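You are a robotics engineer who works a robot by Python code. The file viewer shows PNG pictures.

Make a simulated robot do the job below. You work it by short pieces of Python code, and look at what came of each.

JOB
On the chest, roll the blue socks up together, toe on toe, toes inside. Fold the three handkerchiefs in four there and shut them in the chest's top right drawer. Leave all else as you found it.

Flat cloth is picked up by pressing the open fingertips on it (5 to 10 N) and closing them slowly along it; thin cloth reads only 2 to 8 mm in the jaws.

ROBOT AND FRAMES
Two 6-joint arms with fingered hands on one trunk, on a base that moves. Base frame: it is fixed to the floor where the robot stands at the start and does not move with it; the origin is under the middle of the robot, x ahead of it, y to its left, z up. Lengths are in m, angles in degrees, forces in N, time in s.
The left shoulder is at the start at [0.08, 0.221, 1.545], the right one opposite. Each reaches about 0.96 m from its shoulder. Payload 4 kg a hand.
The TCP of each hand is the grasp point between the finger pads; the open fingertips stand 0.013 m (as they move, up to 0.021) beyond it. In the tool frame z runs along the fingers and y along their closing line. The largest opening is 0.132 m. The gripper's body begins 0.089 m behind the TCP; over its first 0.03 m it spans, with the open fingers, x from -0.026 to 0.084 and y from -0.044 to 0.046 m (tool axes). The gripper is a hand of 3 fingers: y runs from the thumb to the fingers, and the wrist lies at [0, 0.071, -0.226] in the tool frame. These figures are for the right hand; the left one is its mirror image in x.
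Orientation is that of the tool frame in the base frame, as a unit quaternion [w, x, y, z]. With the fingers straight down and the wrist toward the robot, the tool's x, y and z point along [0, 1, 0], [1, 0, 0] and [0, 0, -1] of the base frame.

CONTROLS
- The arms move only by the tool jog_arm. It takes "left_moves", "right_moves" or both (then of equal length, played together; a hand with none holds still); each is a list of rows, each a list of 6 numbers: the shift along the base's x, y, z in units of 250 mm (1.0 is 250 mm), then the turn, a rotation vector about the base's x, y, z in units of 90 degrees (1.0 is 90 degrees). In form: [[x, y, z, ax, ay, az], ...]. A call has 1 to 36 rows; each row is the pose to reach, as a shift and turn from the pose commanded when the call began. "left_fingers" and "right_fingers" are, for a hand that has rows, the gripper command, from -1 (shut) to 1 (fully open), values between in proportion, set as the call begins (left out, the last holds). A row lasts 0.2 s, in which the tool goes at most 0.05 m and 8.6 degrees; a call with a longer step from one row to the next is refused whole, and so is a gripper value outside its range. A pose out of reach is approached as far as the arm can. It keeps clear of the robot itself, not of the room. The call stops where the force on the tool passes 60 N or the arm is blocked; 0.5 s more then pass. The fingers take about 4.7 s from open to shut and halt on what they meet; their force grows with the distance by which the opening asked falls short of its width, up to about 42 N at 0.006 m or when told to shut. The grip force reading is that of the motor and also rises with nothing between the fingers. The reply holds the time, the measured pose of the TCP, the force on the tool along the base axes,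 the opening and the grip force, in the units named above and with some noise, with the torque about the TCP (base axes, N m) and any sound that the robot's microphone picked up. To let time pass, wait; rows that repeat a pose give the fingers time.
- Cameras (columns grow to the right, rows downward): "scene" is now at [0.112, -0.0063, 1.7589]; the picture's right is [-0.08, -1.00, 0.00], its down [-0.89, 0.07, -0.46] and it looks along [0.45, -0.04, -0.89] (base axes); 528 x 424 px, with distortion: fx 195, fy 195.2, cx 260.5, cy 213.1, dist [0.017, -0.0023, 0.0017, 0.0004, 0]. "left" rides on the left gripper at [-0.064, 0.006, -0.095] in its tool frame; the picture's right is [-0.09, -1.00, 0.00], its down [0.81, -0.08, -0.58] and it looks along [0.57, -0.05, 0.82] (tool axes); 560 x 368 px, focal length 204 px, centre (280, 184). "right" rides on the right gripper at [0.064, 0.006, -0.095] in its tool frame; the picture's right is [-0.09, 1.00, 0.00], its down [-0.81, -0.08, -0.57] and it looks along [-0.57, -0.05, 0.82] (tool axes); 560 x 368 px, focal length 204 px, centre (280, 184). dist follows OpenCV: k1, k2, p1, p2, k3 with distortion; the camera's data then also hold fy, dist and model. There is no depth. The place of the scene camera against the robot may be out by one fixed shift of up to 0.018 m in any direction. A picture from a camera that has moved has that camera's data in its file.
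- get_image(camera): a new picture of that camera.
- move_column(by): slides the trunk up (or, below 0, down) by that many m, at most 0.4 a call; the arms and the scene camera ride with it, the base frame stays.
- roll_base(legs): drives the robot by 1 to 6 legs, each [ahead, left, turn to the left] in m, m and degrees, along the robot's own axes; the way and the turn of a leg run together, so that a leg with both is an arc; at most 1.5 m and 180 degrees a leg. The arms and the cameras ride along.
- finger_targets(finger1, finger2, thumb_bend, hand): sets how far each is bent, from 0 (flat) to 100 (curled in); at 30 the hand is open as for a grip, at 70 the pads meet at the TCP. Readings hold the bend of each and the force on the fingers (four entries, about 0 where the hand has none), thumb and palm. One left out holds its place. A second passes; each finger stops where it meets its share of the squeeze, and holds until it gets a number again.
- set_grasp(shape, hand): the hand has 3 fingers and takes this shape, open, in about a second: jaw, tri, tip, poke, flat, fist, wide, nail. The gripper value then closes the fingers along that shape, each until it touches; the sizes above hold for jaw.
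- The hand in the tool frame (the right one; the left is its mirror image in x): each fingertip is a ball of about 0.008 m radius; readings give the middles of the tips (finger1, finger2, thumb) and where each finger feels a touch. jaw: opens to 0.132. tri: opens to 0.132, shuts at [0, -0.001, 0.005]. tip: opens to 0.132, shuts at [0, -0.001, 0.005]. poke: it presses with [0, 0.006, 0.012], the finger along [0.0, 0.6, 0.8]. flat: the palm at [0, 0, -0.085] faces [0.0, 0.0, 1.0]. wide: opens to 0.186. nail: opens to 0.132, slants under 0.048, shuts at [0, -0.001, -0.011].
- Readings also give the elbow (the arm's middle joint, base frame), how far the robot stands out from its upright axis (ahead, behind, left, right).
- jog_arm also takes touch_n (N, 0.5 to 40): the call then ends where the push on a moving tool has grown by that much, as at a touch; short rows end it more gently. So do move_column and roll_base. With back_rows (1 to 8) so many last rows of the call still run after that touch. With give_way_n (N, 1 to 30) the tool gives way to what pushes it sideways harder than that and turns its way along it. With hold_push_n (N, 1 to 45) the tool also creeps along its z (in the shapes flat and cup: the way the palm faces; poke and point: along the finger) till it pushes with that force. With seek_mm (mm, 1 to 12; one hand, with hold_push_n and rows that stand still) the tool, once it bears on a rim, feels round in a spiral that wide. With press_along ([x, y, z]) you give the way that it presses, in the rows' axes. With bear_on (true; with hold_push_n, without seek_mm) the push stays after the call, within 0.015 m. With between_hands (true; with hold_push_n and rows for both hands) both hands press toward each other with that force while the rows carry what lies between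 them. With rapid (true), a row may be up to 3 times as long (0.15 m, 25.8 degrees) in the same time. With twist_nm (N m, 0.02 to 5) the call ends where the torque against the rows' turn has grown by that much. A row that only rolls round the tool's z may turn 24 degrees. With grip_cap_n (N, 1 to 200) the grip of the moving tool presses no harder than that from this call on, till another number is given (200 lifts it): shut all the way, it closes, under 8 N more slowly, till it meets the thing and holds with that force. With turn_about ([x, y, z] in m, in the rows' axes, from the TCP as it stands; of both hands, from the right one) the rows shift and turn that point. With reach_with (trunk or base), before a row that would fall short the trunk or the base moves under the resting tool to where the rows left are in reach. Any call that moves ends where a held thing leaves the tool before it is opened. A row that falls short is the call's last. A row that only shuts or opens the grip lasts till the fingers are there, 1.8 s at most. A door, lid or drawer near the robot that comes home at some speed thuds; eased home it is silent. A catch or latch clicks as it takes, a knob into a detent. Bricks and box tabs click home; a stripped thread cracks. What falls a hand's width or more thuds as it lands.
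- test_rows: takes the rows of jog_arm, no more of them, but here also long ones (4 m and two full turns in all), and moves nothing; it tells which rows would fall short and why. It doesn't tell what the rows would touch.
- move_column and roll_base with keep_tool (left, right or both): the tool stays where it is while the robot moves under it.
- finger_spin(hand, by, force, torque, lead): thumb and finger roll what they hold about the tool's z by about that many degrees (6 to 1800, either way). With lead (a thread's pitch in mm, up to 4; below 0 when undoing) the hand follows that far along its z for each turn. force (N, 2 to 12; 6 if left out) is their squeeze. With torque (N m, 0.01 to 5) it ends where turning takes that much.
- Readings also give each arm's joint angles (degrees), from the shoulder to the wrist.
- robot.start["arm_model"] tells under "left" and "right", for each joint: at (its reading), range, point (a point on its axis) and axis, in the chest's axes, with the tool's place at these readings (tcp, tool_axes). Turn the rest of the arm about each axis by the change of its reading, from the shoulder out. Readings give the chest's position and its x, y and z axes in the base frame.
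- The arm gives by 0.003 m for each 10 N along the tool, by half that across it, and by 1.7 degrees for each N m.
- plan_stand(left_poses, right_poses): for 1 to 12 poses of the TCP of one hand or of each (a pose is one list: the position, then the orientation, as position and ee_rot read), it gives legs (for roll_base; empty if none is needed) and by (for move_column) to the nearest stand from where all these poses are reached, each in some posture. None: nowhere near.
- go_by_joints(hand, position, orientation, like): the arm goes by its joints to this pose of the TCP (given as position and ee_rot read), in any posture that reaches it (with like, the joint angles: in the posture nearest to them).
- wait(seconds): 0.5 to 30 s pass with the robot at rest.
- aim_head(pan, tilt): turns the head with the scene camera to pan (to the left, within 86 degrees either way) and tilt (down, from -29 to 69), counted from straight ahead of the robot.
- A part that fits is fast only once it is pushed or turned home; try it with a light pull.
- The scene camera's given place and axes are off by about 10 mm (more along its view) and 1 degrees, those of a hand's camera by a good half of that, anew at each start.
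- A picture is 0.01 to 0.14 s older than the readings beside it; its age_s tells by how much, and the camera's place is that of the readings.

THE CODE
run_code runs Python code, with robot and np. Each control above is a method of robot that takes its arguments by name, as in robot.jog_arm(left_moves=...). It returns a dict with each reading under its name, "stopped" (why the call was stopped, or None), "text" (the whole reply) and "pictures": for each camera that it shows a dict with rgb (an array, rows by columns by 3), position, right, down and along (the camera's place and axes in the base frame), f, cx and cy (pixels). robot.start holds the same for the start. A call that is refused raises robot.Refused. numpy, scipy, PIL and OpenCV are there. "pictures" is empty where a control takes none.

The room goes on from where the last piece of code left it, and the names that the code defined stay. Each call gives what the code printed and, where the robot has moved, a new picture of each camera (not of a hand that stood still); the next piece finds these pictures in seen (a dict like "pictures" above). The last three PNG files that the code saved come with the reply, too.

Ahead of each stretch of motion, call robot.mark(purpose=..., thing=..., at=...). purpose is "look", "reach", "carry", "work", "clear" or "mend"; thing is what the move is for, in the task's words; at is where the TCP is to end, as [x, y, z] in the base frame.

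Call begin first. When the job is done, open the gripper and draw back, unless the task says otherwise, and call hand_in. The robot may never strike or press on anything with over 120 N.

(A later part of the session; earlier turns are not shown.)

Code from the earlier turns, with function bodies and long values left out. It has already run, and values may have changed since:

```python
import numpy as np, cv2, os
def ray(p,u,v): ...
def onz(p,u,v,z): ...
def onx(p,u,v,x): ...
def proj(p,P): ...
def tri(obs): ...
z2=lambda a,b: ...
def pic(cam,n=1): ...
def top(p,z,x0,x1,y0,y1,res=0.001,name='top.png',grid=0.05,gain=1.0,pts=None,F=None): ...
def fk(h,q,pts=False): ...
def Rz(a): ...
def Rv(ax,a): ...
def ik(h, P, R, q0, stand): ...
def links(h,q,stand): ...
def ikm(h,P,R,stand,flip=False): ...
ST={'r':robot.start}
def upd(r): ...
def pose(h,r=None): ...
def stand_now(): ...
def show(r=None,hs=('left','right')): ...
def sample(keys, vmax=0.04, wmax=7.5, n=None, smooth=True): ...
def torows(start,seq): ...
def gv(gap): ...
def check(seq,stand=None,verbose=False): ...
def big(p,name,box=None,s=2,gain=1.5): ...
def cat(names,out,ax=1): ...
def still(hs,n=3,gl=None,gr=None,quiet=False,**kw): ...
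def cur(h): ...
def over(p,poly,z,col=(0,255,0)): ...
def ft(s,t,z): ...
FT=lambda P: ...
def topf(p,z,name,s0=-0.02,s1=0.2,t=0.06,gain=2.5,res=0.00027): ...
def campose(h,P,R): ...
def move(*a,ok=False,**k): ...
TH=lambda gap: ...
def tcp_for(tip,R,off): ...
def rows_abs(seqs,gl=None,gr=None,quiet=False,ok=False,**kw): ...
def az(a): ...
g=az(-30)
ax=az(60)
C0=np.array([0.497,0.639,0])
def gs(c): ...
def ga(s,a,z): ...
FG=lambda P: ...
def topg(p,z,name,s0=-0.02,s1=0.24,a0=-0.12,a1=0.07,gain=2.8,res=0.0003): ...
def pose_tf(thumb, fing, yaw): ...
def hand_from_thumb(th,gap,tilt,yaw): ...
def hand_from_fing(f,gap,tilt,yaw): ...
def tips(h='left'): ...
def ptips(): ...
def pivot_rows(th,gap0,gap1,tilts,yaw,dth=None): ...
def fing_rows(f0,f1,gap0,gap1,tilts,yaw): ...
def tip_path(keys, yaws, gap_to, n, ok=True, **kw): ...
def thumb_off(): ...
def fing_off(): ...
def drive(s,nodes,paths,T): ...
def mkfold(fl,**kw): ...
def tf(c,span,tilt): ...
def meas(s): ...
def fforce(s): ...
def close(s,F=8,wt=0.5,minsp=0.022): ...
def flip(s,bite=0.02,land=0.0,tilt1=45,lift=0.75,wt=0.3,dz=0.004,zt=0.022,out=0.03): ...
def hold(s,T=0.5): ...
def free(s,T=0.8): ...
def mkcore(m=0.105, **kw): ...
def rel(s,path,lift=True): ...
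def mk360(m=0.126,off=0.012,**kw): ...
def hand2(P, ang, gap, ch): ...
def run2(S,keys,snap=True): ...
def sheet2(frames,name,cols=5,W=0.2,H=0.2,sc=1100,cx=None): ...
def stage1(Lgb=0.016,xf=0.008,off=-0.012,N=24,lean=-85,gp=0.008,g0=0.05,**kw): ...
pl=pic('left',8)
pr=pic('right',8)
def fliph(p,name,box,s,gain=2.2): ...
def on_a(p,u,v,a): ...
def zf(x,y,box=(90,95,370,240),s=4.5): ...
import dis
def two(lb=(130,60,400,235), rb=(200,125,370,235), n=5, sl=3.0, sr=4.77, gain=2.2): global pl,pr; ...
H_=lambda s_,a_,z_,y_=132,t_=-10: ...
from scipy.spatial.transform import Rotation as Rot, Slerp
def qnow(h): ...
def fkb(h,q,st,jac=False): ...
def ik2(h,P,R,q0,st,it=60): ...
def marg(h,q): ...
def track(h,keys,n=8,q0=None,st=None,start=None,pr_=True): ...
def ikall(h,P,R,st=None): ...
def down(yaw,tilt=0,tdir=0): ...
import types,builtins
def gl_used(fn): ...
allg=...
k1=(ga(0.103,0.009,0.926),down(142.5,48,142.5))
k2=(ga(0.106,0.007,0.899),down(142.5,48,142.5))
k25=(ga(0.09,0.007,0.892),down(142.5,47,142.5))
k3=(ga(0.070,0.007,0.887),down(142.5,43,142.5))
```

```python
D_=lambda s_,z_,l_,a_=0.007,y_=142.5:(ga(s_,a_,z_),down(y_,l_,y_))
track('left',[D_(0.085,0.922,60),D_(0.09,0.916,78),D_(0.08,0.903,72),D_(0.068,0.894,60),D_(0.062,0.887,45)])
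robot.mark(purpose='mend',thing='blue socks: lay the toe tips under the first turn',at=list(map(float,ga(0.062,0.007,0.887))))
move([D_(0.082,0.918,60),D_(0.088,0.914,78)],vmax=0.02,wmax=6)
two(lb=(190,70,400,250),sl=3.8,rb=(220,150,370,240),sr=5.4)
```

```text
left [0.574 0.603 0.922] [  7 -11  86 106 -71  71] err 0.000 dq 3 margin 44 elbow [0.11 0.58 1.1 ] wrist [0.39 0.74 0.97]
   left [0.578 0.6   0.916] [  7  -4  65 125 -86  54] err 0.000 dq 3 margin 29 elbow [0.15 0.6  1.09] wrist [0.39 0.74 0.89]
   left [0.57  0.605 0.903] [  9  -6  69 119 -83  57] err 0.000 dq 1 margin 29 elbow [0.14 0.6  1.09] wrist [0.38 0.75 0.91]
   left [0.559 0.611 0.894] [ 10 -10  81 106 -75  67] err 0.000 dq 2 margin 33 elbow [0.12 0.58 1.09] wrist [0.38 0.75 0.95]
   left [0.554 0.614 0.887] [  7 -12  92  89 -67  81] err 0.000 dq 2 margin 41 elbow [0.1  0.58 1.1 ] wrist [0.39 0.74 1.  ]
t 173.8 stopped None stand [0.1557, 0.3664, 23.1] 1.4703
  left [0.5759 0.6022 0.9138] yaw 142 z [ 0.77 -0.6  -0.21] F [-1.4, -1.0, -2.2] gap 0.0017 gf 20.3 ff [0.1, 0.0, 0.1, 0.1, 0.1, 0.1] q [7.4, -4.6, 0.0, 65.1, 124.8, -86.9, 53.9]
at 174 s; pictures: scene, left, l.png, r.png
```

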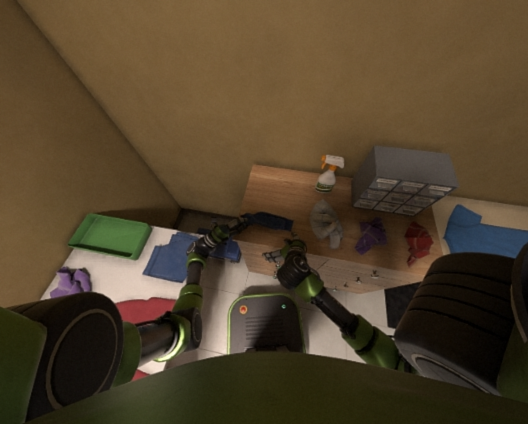

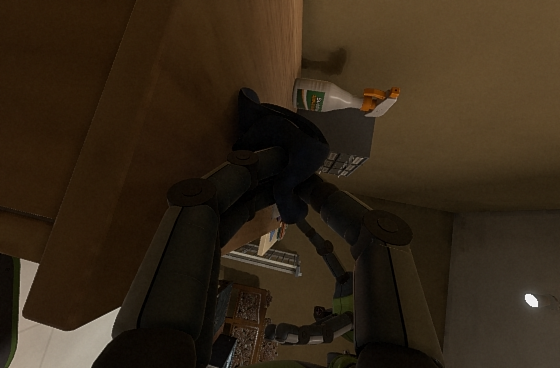

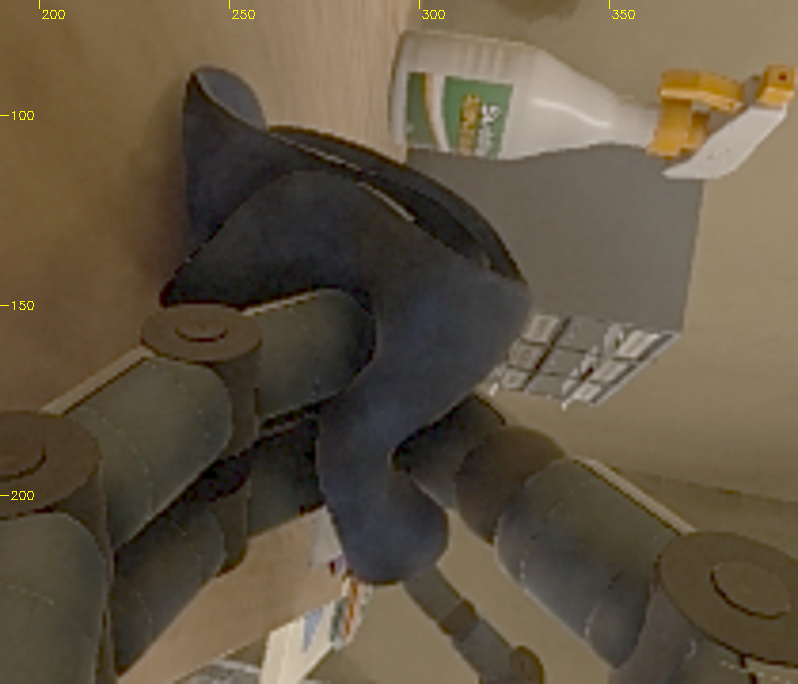

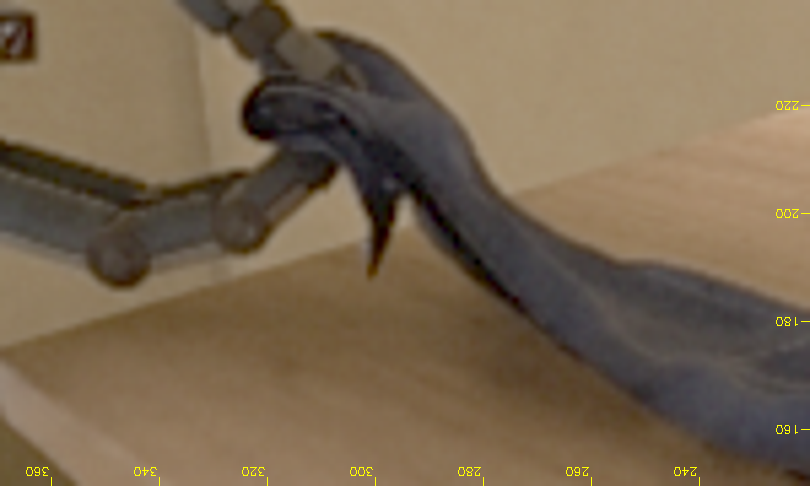

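```python
bx=(220,150,370,240)
for nm,xy,a_ in [('ear',(372,277),-0.006),('knuckle2 bottom',(118,286),0.0),('knuckle1 bottom',(240,252),-0.003),('tip',(305,168),-0.005)]:
    print(nm,on_a(pr,*zf(*xy,bx,5.4),a_))
print(np.round([[(t[:2]-C0[:2])@g[:2],(t[:2]-C0[:2])@ax[:2],t[2]] for t in tips('left')],4))
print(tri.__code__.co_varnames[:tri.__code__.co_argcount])
```

```text
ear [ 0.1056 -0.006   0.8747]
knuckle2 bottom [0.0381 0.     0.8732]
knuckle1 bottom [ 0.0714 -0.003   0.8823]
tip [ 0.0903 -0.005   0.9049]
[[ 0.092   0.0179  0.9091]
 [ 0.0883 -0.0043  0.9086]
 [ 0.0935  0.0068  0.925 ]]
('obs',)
at 174 s; pictures: none, as the robot has not moved
```

```python
r=move([D_(0.066,0.903,79,0.005),D_(0.05,0.896,79,0.004),D_(0.03,0.891,78,0.004)],vmax=0.006,touch_n=4,ok=True)
two(lb=(190,70,400,250),sl=3.8,rb=(240,150,390,240),sr=5.4)
```

```text
t 176.3 stopped stopped in row 9 (left hand): the force on the tool changed by as much as was asked; the commanded pose now lies on the row's line, as far along as the tool got stand [0.1557, 0.3664, 23.1] 1.4703
  left [0.5444 0.6163 0.8975] yaw 142 z [ 0.78 -0.6  -0.2 ] F [-2.0, -0.6, -0.8] gap 0.0017 gf 19.9 ff [0.0, 2.1, 0.0, 0.0, 0.0, 0.0] q [13.3, -5.3, 0.0, 62.1, 122.0, -93.3, 53.6]
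  * left_touch: [-, [0.0119, 0.0453, -0.0379], -]
at 176 s; pictures: scene, left, l.png, r.png
```

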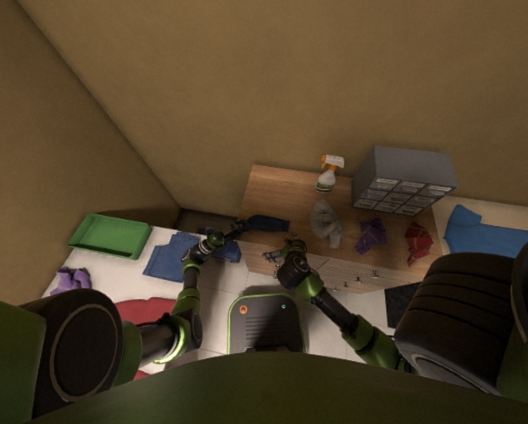

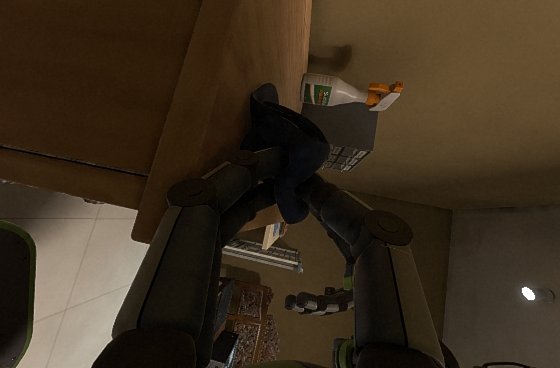

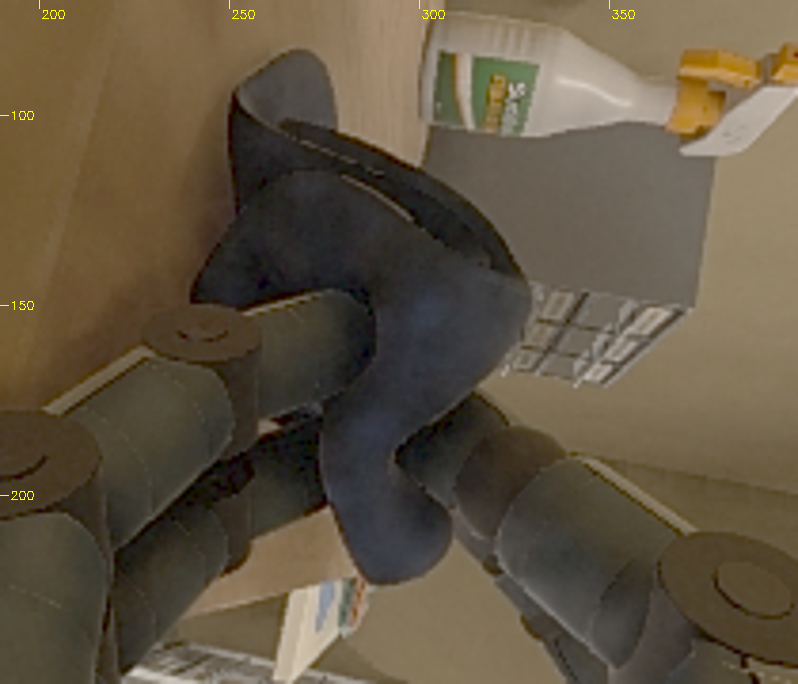

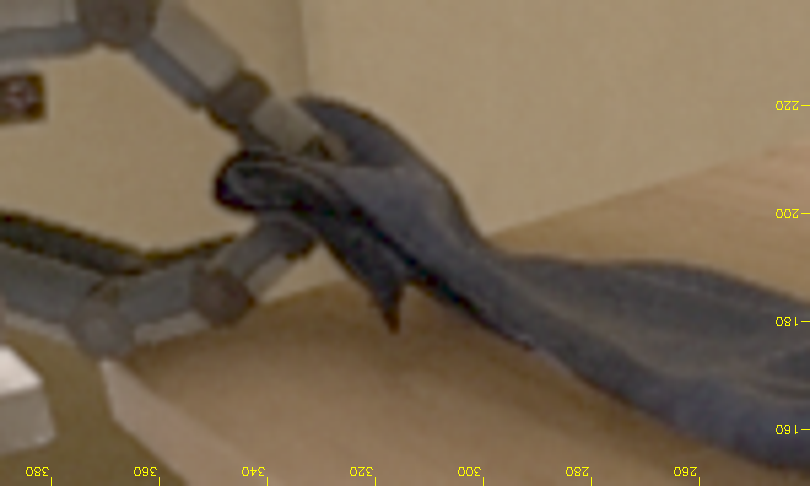

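```python
robot.mark(purpose='work',thing='blue socks: first turn of the roll, toes under',at=list(map(float,ga(0.036,0.004,0.882))))
r=move([D_(0.046,0.896,73,0.004),D_(0.04,0.8905,66,0.004),D_(0.036,0.884,55,0.004),D_(0.036,0.882,47,0.004)],vmax=0.005,wmax=4,touch_n=5,ok=True)
two(lb=(190,70,400,250),sl=3.8,rb=(240,150,390,240),sr=5.4)
```

```text
t 178.7 stopped None stand [0.1557, 0.3664, 23.1] 1.4703
  left [0.5303 0.6237 0.8808] yaw 143 z [ 0.59 -0.45 -0.67] F [-0.7, -0.6, -1.2] gap 0.0017 gf 20.4 ff [0.1, 0.0, 0.0, 0.1, 0.1, 0.1] q [12.1, -14.5, 0.0, 90.9, 91.9, -72.6, 76.4]
at 179 s; pictures: scene, left, l.png, r.png
```

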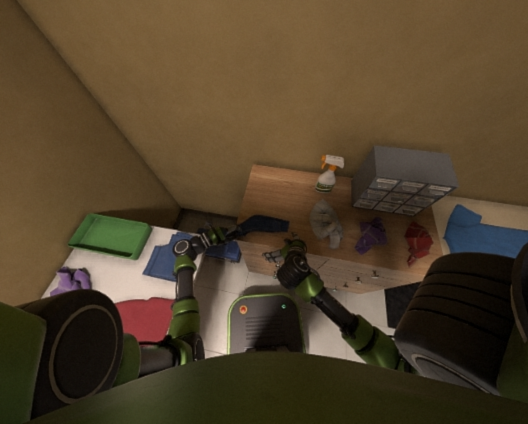

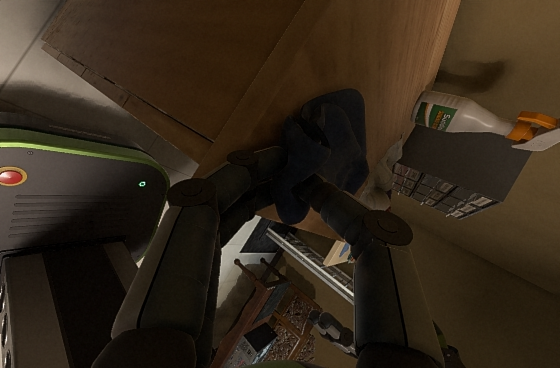

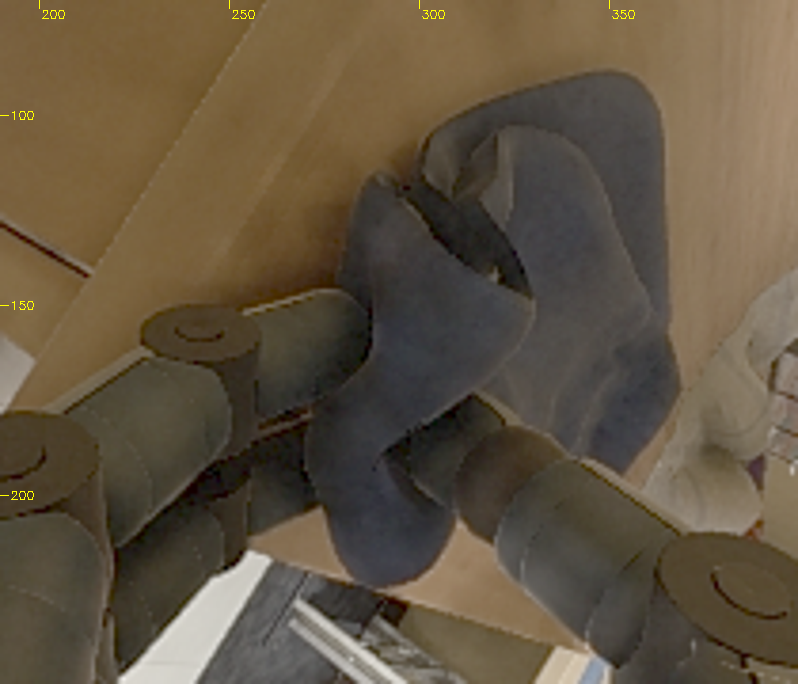

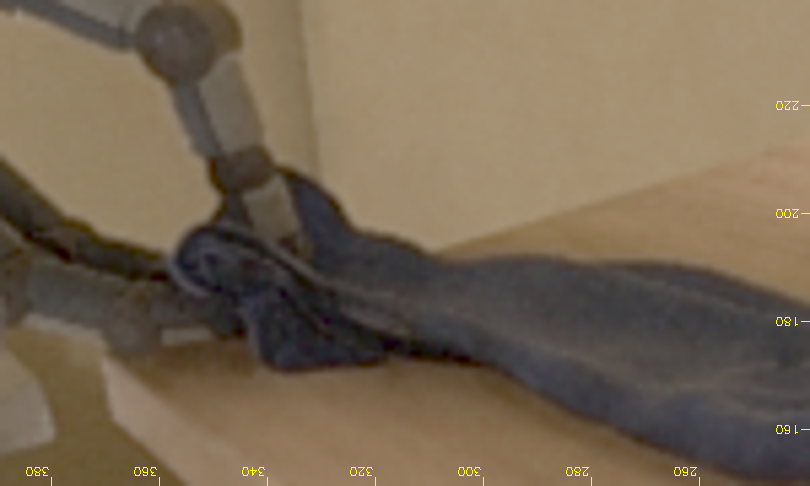

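```python
th0=tips('left')[2]; print(np.round([[(t[:2]-C0[:2])@g[:2],(t[:2]-C0[:2])@ax[:2],t[2]] for t in tips('left')],4))
tl=[-39,-31,-24,-18,-13,-9,-6,-4,-3,-2]; zs=[0.8885,0.889,0.888,0.886,0.884,0.8815,0.8795,0.878,0.877,0.877]
seq=[]
for k,(t_,z_) in enumerate(zip(tl,zs)):
    gp_=min(0.055,0.002+0.0056*(k+1))
    seq.append(hand_from_thumb(np.r_[th0[:2],z_],gp_,t_,142.5))
robot.mark(purpose='work',thing='blue socks: press the first turn down',at=list(map(float,seq[-1][0])))
rows_abs({'left':seq},gl=0.055)
print(np.round([[(t[:2]-C0[:2])@g[:2],(t[:2]-C0[:2])@ax[:2],t[2]] for t in tips('left')],4))
two(lb=(230,70,440,250),sl=3.8,rb=(240,150,390,240),sr=5.4)
topg(pl,0.872,'t.png',s0=-0.02,s1=0.24,a0=-0.09,a1=0.07)
```

```text
[[ 0.0379  0.0153  0.8741]
 [ 0.036  -0.0079  0.8731]
 [ 0.0471  0.0021  0.8868]]
t 181.1 stopped None stand [0.1557, 0.3664, 23.1] 1.4703
  left [0.5104 0.6388 0.8791] yaw 142 z [ 0.04 -0.03 -1.  ] F [0.0, -0.5, 0.8] gap 0.0557 gf 0.0 ff [0.0, 0.0, 0.1, 0.0, 0.0, 0.0] q [-6.9, -10.0, 0.0, 107.5, 35.1, -72.5, 123.1]
[[-0.0222  0.0236  0.8722]
 [-0.0257 -0.0001  0.8719]
 [ 0.048   0.0015  0.8771]]
at 181 s; pictures: scene, left, l.png, r.png, t.png
```

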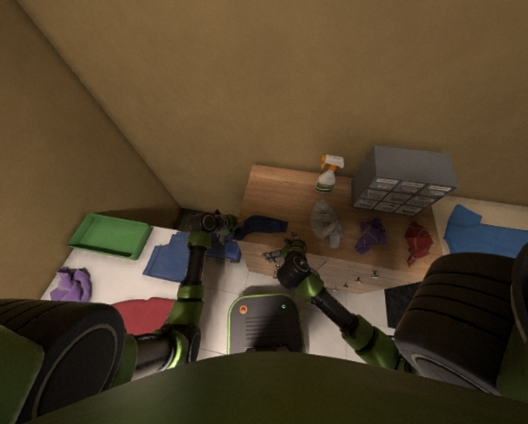

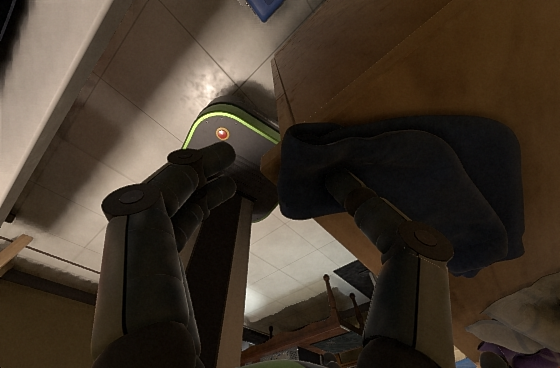

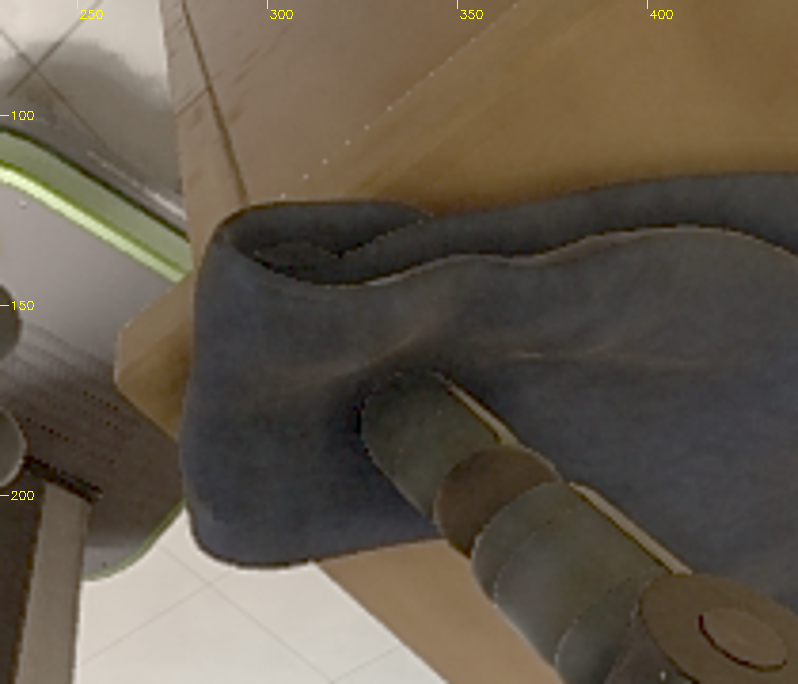

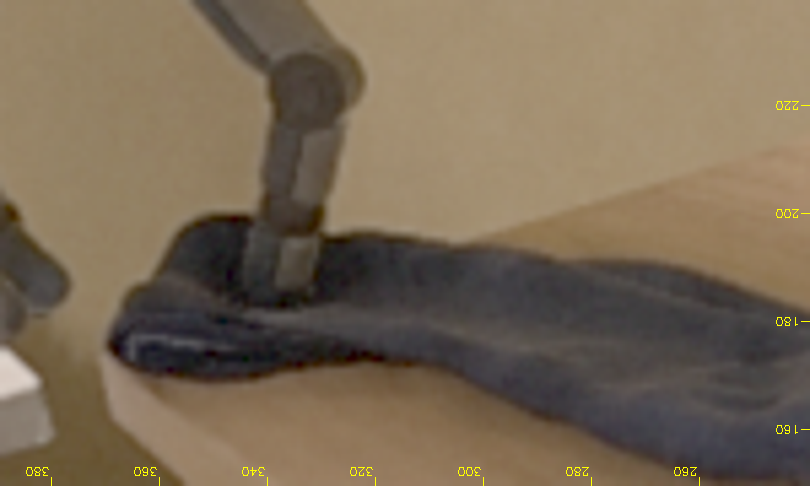

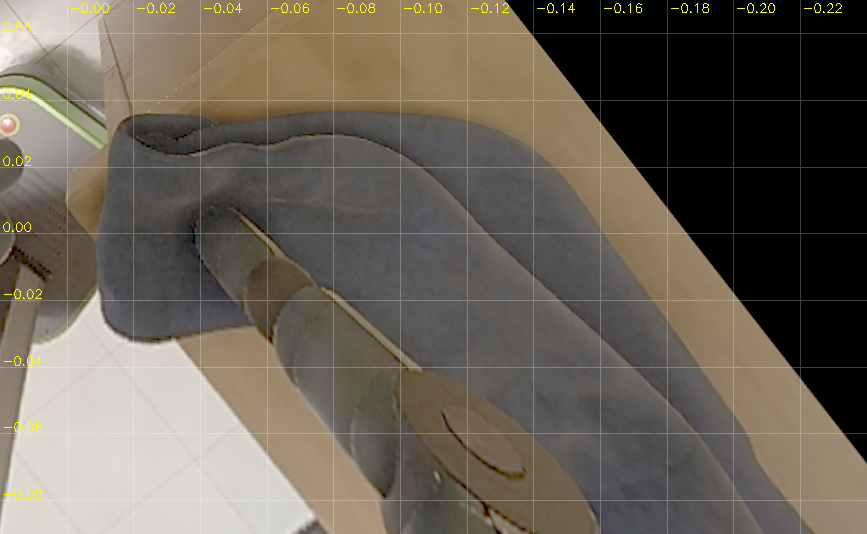

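```python
Pp,Rp=hand_from_fing(ga(0.032,0.003,0.877),0.057,3,128)
P_,R_=cur('left')
robot.mark(purpose='reach',thing='blue socks: second fold of the roll',at=list(map(float,Pp)))
move([(P_+[0,0,0.018]+0.004*g,R_),(Pp+[0,0,0.03]-0.012*g,down(132,2,-48)),(Pp+[0,0,0.022],Rp)],gl=0.057,vmax=0.016)
two(lb=(190,70,420,250),sl=3.5,rb=(240,150,390,240),sr=5.4)
topg(pl,0.875,'t.png',s0=-0.02,s1=0.24,a0=-0.09,a1=0.07)
print(np.round([[(t[:2]-C0[:2])@g[:2],(t[:2]-C0[:2])@ax[:2],t[2]] for t in tips('left')],4), ST['r']['left_torque'])
```

```text
t 182.8 stopped None stand [0.1557, 0.3664, 23.1] 1.4703
  left [0.5497 0.5959 0.9019] yaw 128 z [-0.02  0.03 -1.  ] F [-0.5, 0.6, 0.2] gap 0.0568 gf 0.0 ff [0.1, 0.0, 0.1, 0.1, 0.0, 0.0] q [-16.3, -1.4, 0.0, 103.7, 32.0, -81.9, 122.3]
[[ 0.0383  0.0142  0.8981]
 [ 0.0289 -0.0078  0.8978]
 [ 0.1025 -0.0248  0.8962]] [-0.07, -0.09, 0.0]
at 183 s; pictures: scene, left, l.png, r.png, t.png
```

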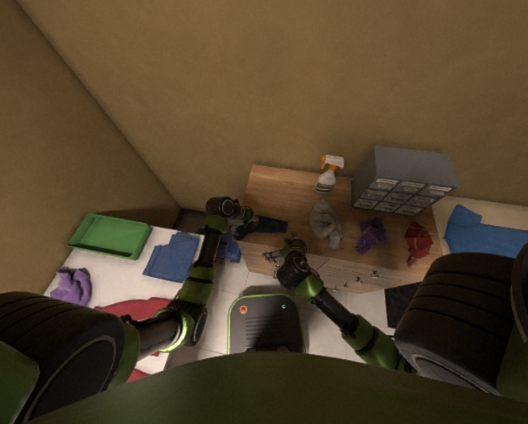

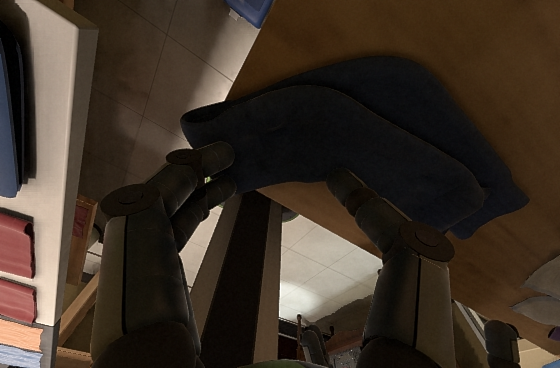

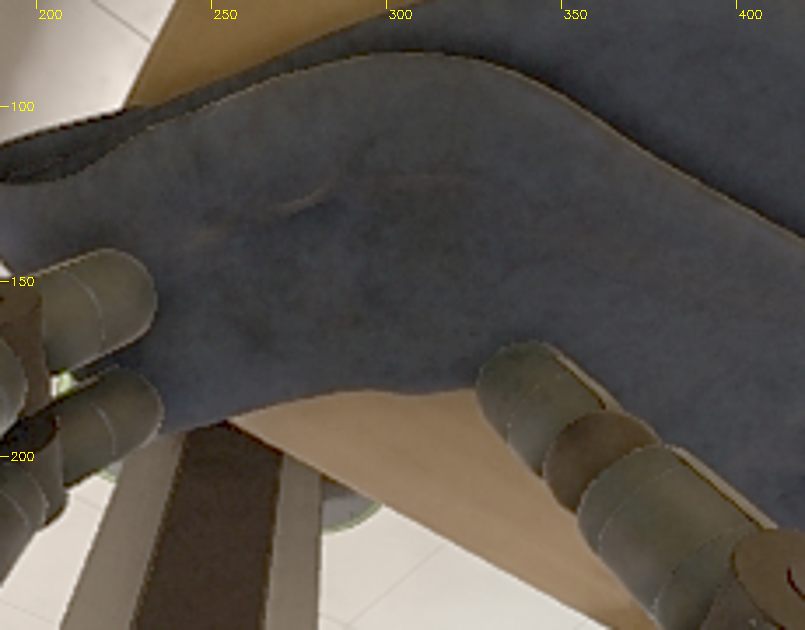

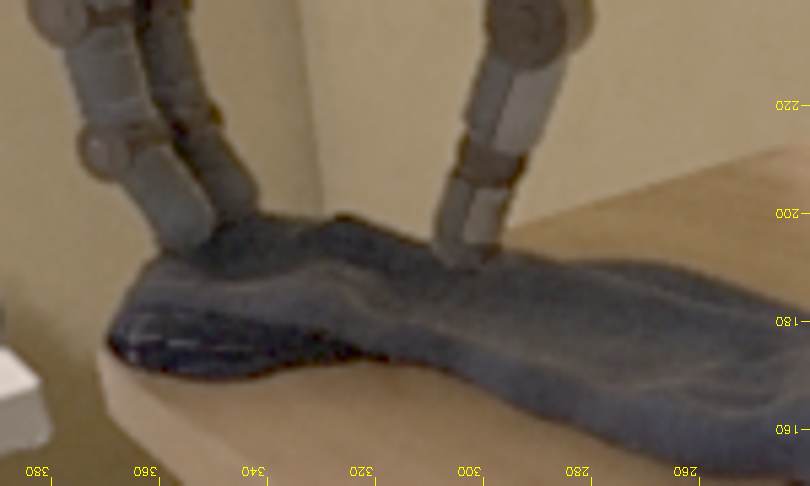

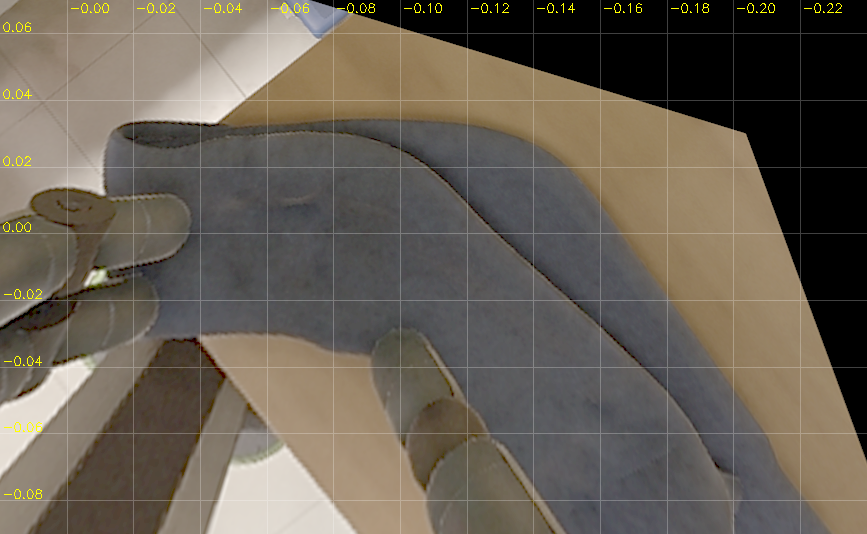

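```python
Pp,Rp=hand_from_fing(ga(0.031,0.002,0.877),0.057,3,138)
move([(Pp+[0,0,0.006],Rp)],vmax=0.008,wmax=4,quiet=True)
T0=np.array(ST['r']['left_torque']);F0=np.array(ST['r']['left_wrist_force'])
r=move([(Pp+[0,0,-0.009],Rp)],vmax=0.003,touch_n=3,ok=True,quiet=True)
r=still(['left'],n=3,hold_push_n=7.5)
T1=np.array(ST['r']['left_torque']);F1=np.array(ST['r']['left_wrist_force'])
print(T0,T1,F0,F1,'Ff-Ft',((T1-T0)@np.cross(az(138),[0,0,1]))/0.037)
print(np.round([[(t[:2]-C0[:2])@g[:2],(t[:2]-C0[:2])@ax[:2],t[2]] for t in tips('left')],4))
two(lb=(190,70,420,250),sl=3.5,rb=(240,150,390,240),sr=5.4)
```

```text
t 186.3 stopped None stand [0.1557, 0.3664, 23.1] 1.4705
  left [0.5518 0.6009 0.8798] yaw 138 z [-0.04  0.04 -1.  ] F [-0.2, 0.2, 6.6] gap 0.056 gf 0.1 ff [0.1, 0.0, 0.0, 0.0, 0.0, 0.0] q [-16.9, -2.1, 0.0, 100.9, 27.8, -74.2, 129.9]
[0.07 0.04 0.  ] [-0.01 -0.01 -0.02] [ 0.2 -0.3  1. ] [-0.2  0.2  6.6] Ff-Ft -2.4510186427723886
[[ 0.0331  0.0136  0.8771]
 [ 0.0287 -0.0091  0.8765]
 [ 0.1023 -0.0136  0.8728]]
at 186 s; pictures: scene, left, l.png, r.png
```

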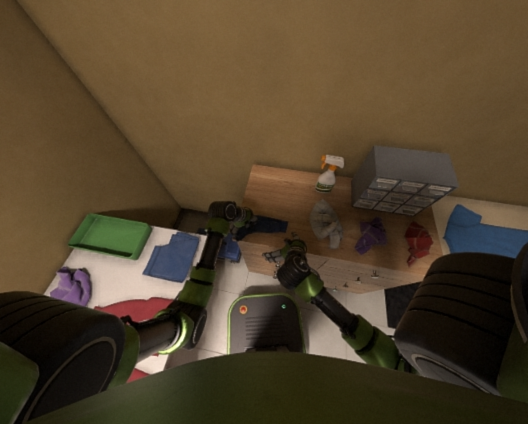

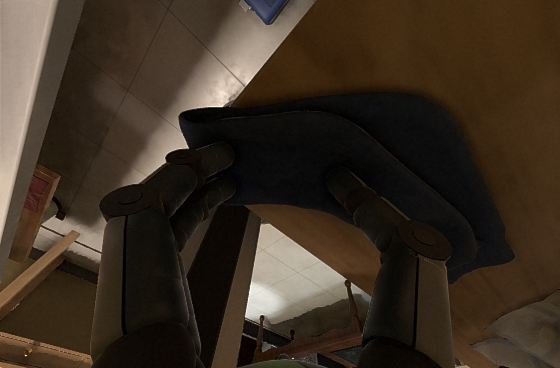

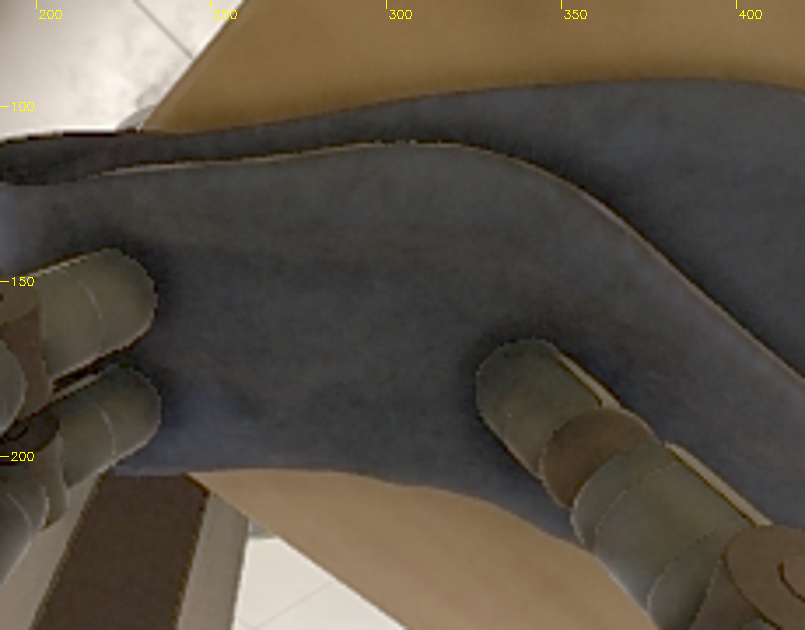

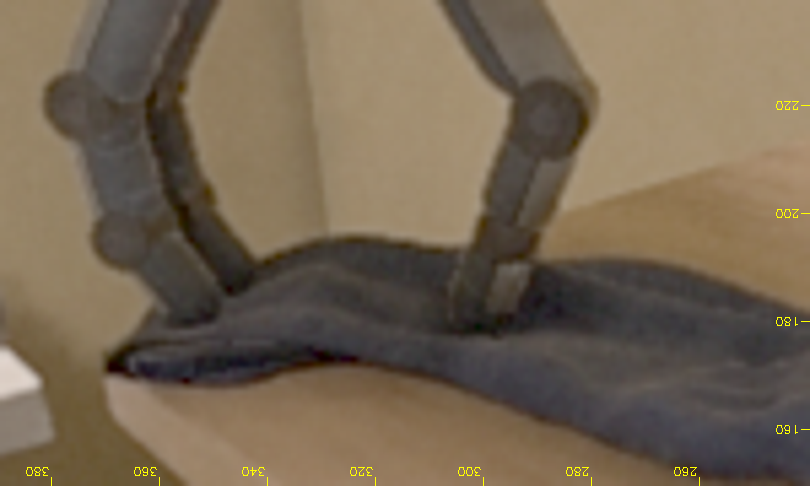

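```python
P_,R_=cur('left')
robot.mark(purpose='work',thing='blue socks: second fold of the roll',at=list(map(float,P_)))
ls=[3.2,3.4,3.7,4.0,4.4,4.9,5.5,6.2,6.8,7,7,7]
rows_abs({'left':[(P_,down(138,l_,-42)) for l_ in ls]},gl=0.0,hold_push_n=7.5)
two(lb=(190,70,420,250),sl=3.5,rb=(240,150,390,240),sr=5.4)
```

```text
t 189.3 stopped None stand [0.1557, 0.3664, 23.1] 1.4704
  left [0.5516 0.6009 0.8792] yaw 138 z [-0.09  0.08 -0.99] F [-1.5, 0.9, 7.6] gap 0.0039 gf 19.8 ff [0.0, 0.0, 0.1, 0.0, 0.0, 0.0] q [-18.8, -0.4, 0.0, 99.6, 23.6, -76.2, 133.1]
at 190 s; pictures: scene, left, l.png, r.png
```

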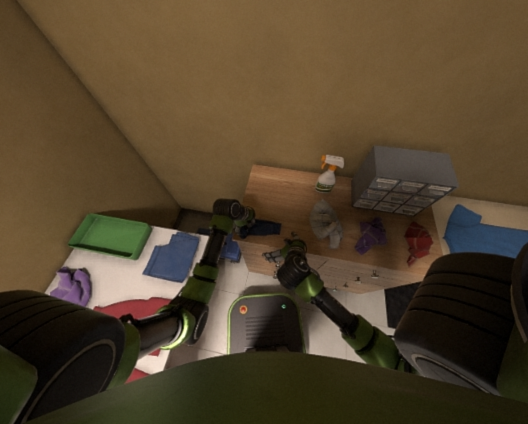

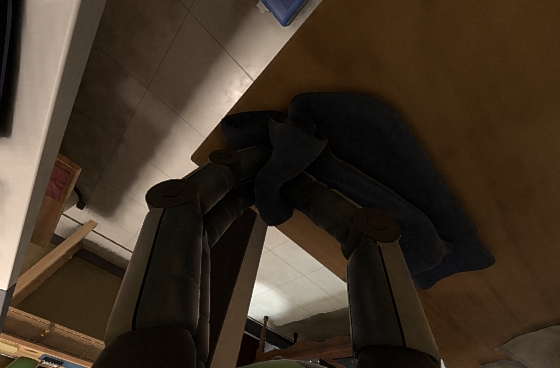

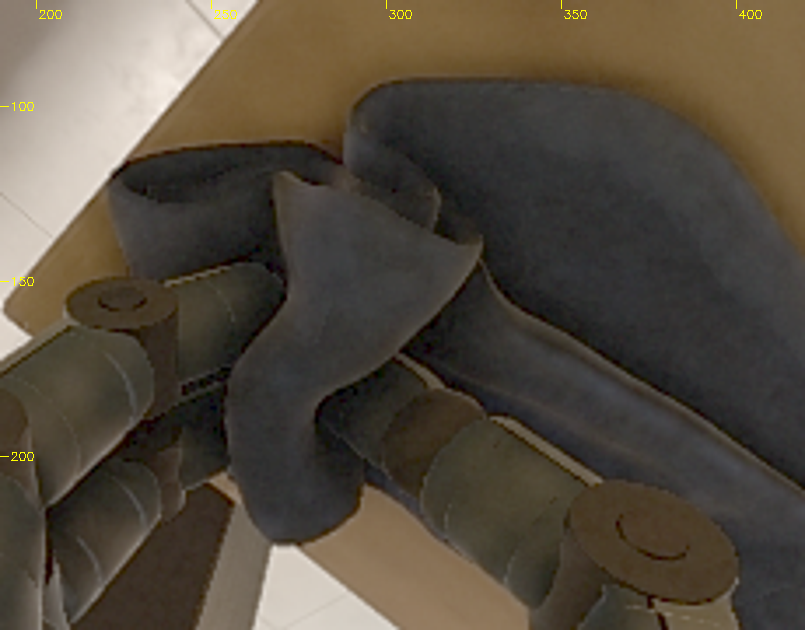

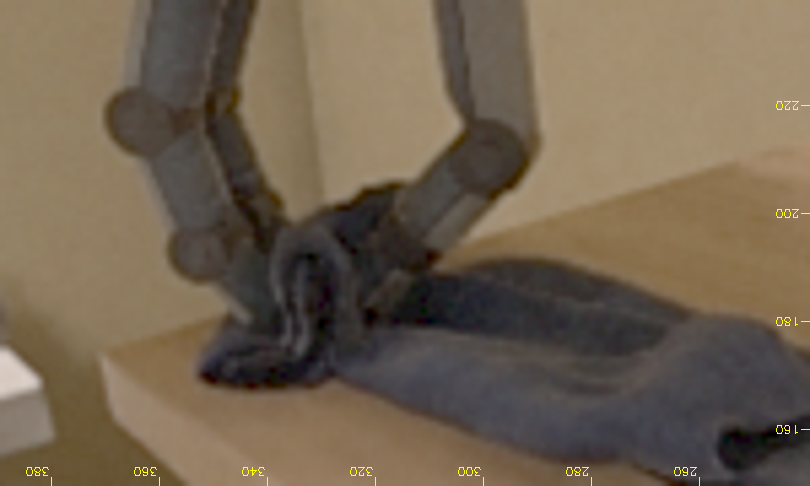

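```python
P_,R_=cur('left'); P_=pose('left')[0]
robot.mark(purpose='work',thing='blue socks: lift the twice-folded end',at=list(map(float,P_+0.03*az(-50)+[0,0,0.065])))
move([(P_+[0,0,0.02]+0.003*az(-50),R_),(P_+0.03*az(-50)+[0,0,0.065],down(138))],vmax=0.012)
two(lb=(170,70,400,250),sl=3.5,rb=(220,140,390,260),sr=4.8)
```

```text
t 192.5 stopped None stand [0.1557, 0.3664, 23.1] 1.4703
  left [0.5705 0.5782 0.9439] yaw 138 z [-0. -0. -1.] F [-0.7, 0.3, -0.3] gap 0.0034 gf 19.9 ff [0.0, 0.0, 0.1, 0.1, 0.0, 0.0] q [-19.3, 0.4, 0.0, 108.5, 27.9, -79.9, 136.4]
at 193 s; pictures: scene, left, l.png, r.png
```

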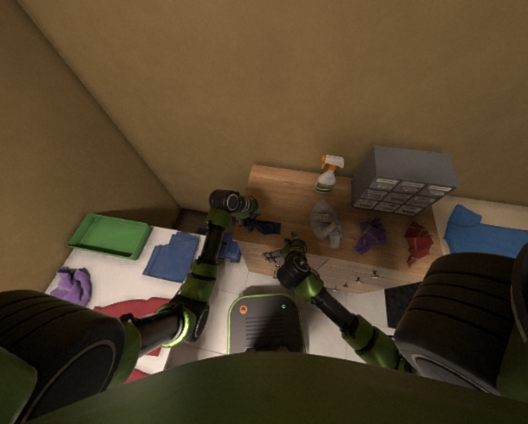

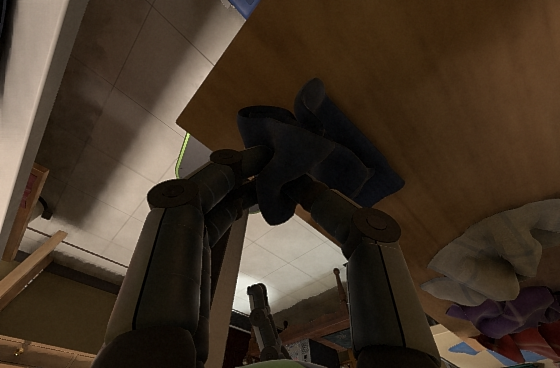

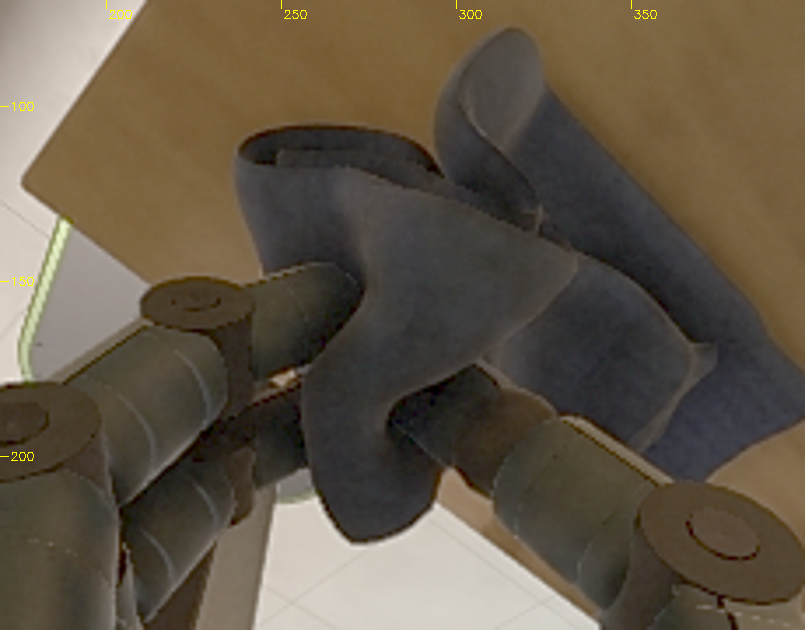

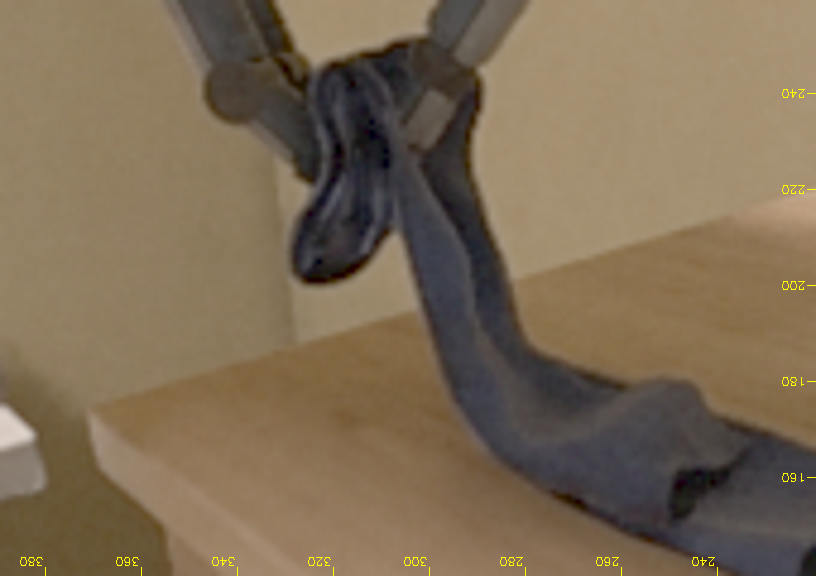

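```python
def tg(h='left'): return np.round([[(t[:2]-C0[:2])@g[:2],(t[:2]-C0[:2])@ax[:2],t[2]] for t in tips(h)],4)
Pn,Rn=pose('left'); print(np.round((np.array(tips('left'))-Pn)@Rn,4), ST['r']['left_bend'])
ks=[D_(0.087,0.925,52,-0.011,138),D_(0.083,0.903,60,-0.01,138),D_(0.07,0.894,56,-0.006,138)]
track('left',ks)
robot.mark(purpose='work',thing='blue socks: lay the core under, second half-turn',at=list(map(float,ga(0.06,-0.003,0.886))))
move(ks[:2],vmax=0.016,wmax=7,quiet=True)
move(ks[2:],vmax=0.006,touch_n=5,ok=True)
print(tg())
two(lb=(170,70,400,250),sl=3.5,rb=(220,140,390,240),sr=4.8)
```

```text
[[-0.0109  0.0125  0.0045]
 [ 0.0116  0.0136  0.0059]
 [-0.0004 -0.0055  0.0038]] [67.0, 67.0, 70.0]
   left [0.567 0.586 0.925] [  4 -12  93  95 -70  80] err 0.000 dq 9 margin 37 elbow [0.11 0.58 1.1 ] wrist [0.4  0.73 1.01]
   left [0.564 0.589 0.903] [  7 -10  82 105 -76  69] err 0.000 dq 2 margin 39 elbow [0.12 0.59 1.09] wrist [0.39 0.74 0.95]
   left [0.555 0.599 0.894] [  8 -10  84 101 -76  71] err 0.000 dq 1 margin 39 elbow [0.12 0.58 1.09] wrist [0.39 0.75 0.96]
t 197.2 stopped None stand [0.1557, 0.3664, 23.1] 1.4703
  left [0.5548 0.5986 0.8944] yaw 137 z [ 0.62 -0.56 -0.56] F [-0.6, -1.5, -1.7] gap 0.0028 gf 20.1 ff [0.0, 0.2, 0.0, 0.0, 0.1, 0.0] q [8.5, -10.4, 0.0, 83.9, 100.8, -76.5, 71.0]
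[[ 0.0699  0.0068  0.8823]
 [ 0.0644 -0.0167  0.8805]
 [ 0.0764 -0.007   0.8969]]
at 197 s; pictures: scene, left, l.png, r.png
```

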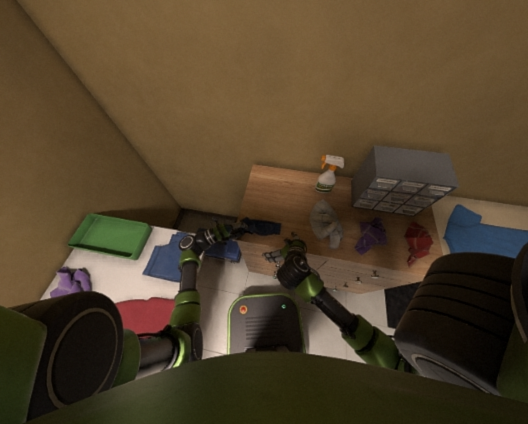

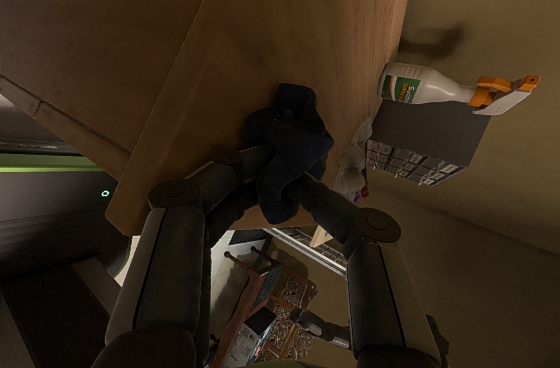

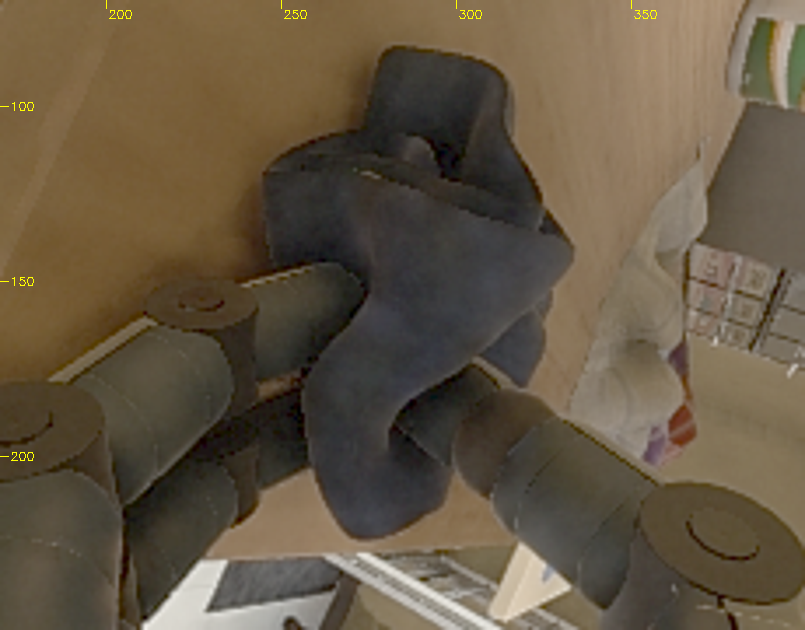

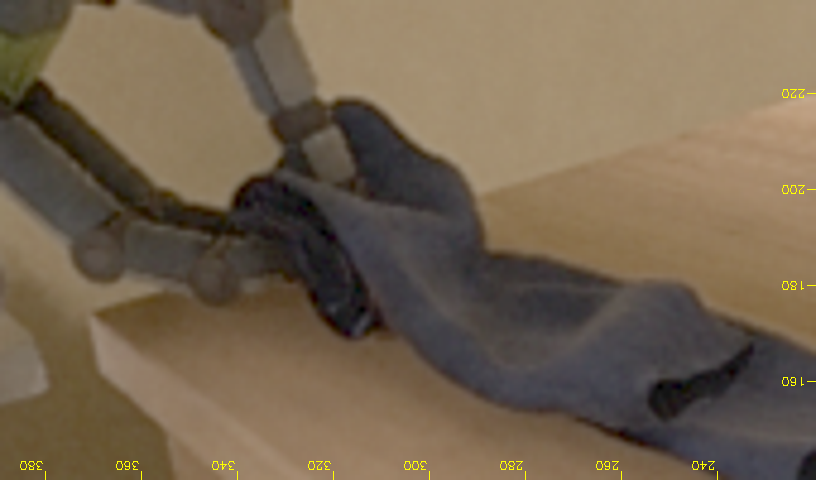

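```python
move([D_(0.058,0.889,52,-0.002,138),D_(0.05,0.8855,47,0.0,138)],vmax=0.005,wmax=4,touch_n=5,ok=True)
print(tg())
pr=pic('right',5); fliph(pr,'r0.png',(220,140,390,240),4.8)
th0=tips('left')[2]
tl=[-39,-31,-24,-18,-13,-9,-6,-4,-3,-2]; zs=[0.8895,0.890,0.889,0.887,0.885,0.883,0.8815,0.8805,0.880,0.880]
seq=[]
for k,(t_,z_) in enumerate(zip(tl,zs)):
    gp_=min(0.058,0.003+0.0056*(k+1))
    seq.append(hand_from_thumb(np.r_[th0[:2]+0.002*min(k,2)*az(-42)[:2],z_],gp_,t_,138))
robot.mark(purpose='work',thing='blue socks: press the second half-turn down',at=list(map(float,seq[-1][0])))
rows_abs({'left':seq},gl=0.058)
print(tg())
two(lb=(230,70,440,250),sl=3.8,rb=(220,140,390,240),sr=4.8)
topg(pl,0.875,'l.png',s0=-0.02,s1=0.24,a0=-0.12,a1=0.07)
```

```text
t 199.1 stopped None stand [0.1557, 0.3664, 23.1] 1.4703
  left [0.5402 0.6144 0.8858] yaw 138 z [ 0.54 -0.49 -0.68] F [-0.8, -1.3, -1.4] gap 0.0028 gf 20.2 ff [0.0, 0.1, 0.0, 0.1, 0.1, 0.0] q [10.2, -11.9, 0.0, 89.9, 90.2, -75.3, 78.4]
[[ 0.0475  0.0135  0.8743]
 [ 0.0418 -0.01    0.8727]
 [ 0.0562 -0.0007  0.8872]]
t 201.4 stopped None stand [0.1557, 0.3664, 23.1] 1.4703
  left [0.5201 0.6328 0.8833] yaw 138 z [ 0.02 -0.03 -1.  ] F [0.7, -0.3, 0.5] gap 0.0585 gf 0.1 ff [0.0, 0.0, 0.0, 0.1, 0.0, 0.0] q [-8.1, -7.8, 0.0, 106.3, 35.6, -75.6, 121.0]
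[[-0.0115  0.0255  0.877 ]
 [-0.0161  0.0028  0.8769]
 [ 0.0598 -0.0018  0.8807]]
at 202 s; pictures: scene, left, r0.png, r.png, l.png
```

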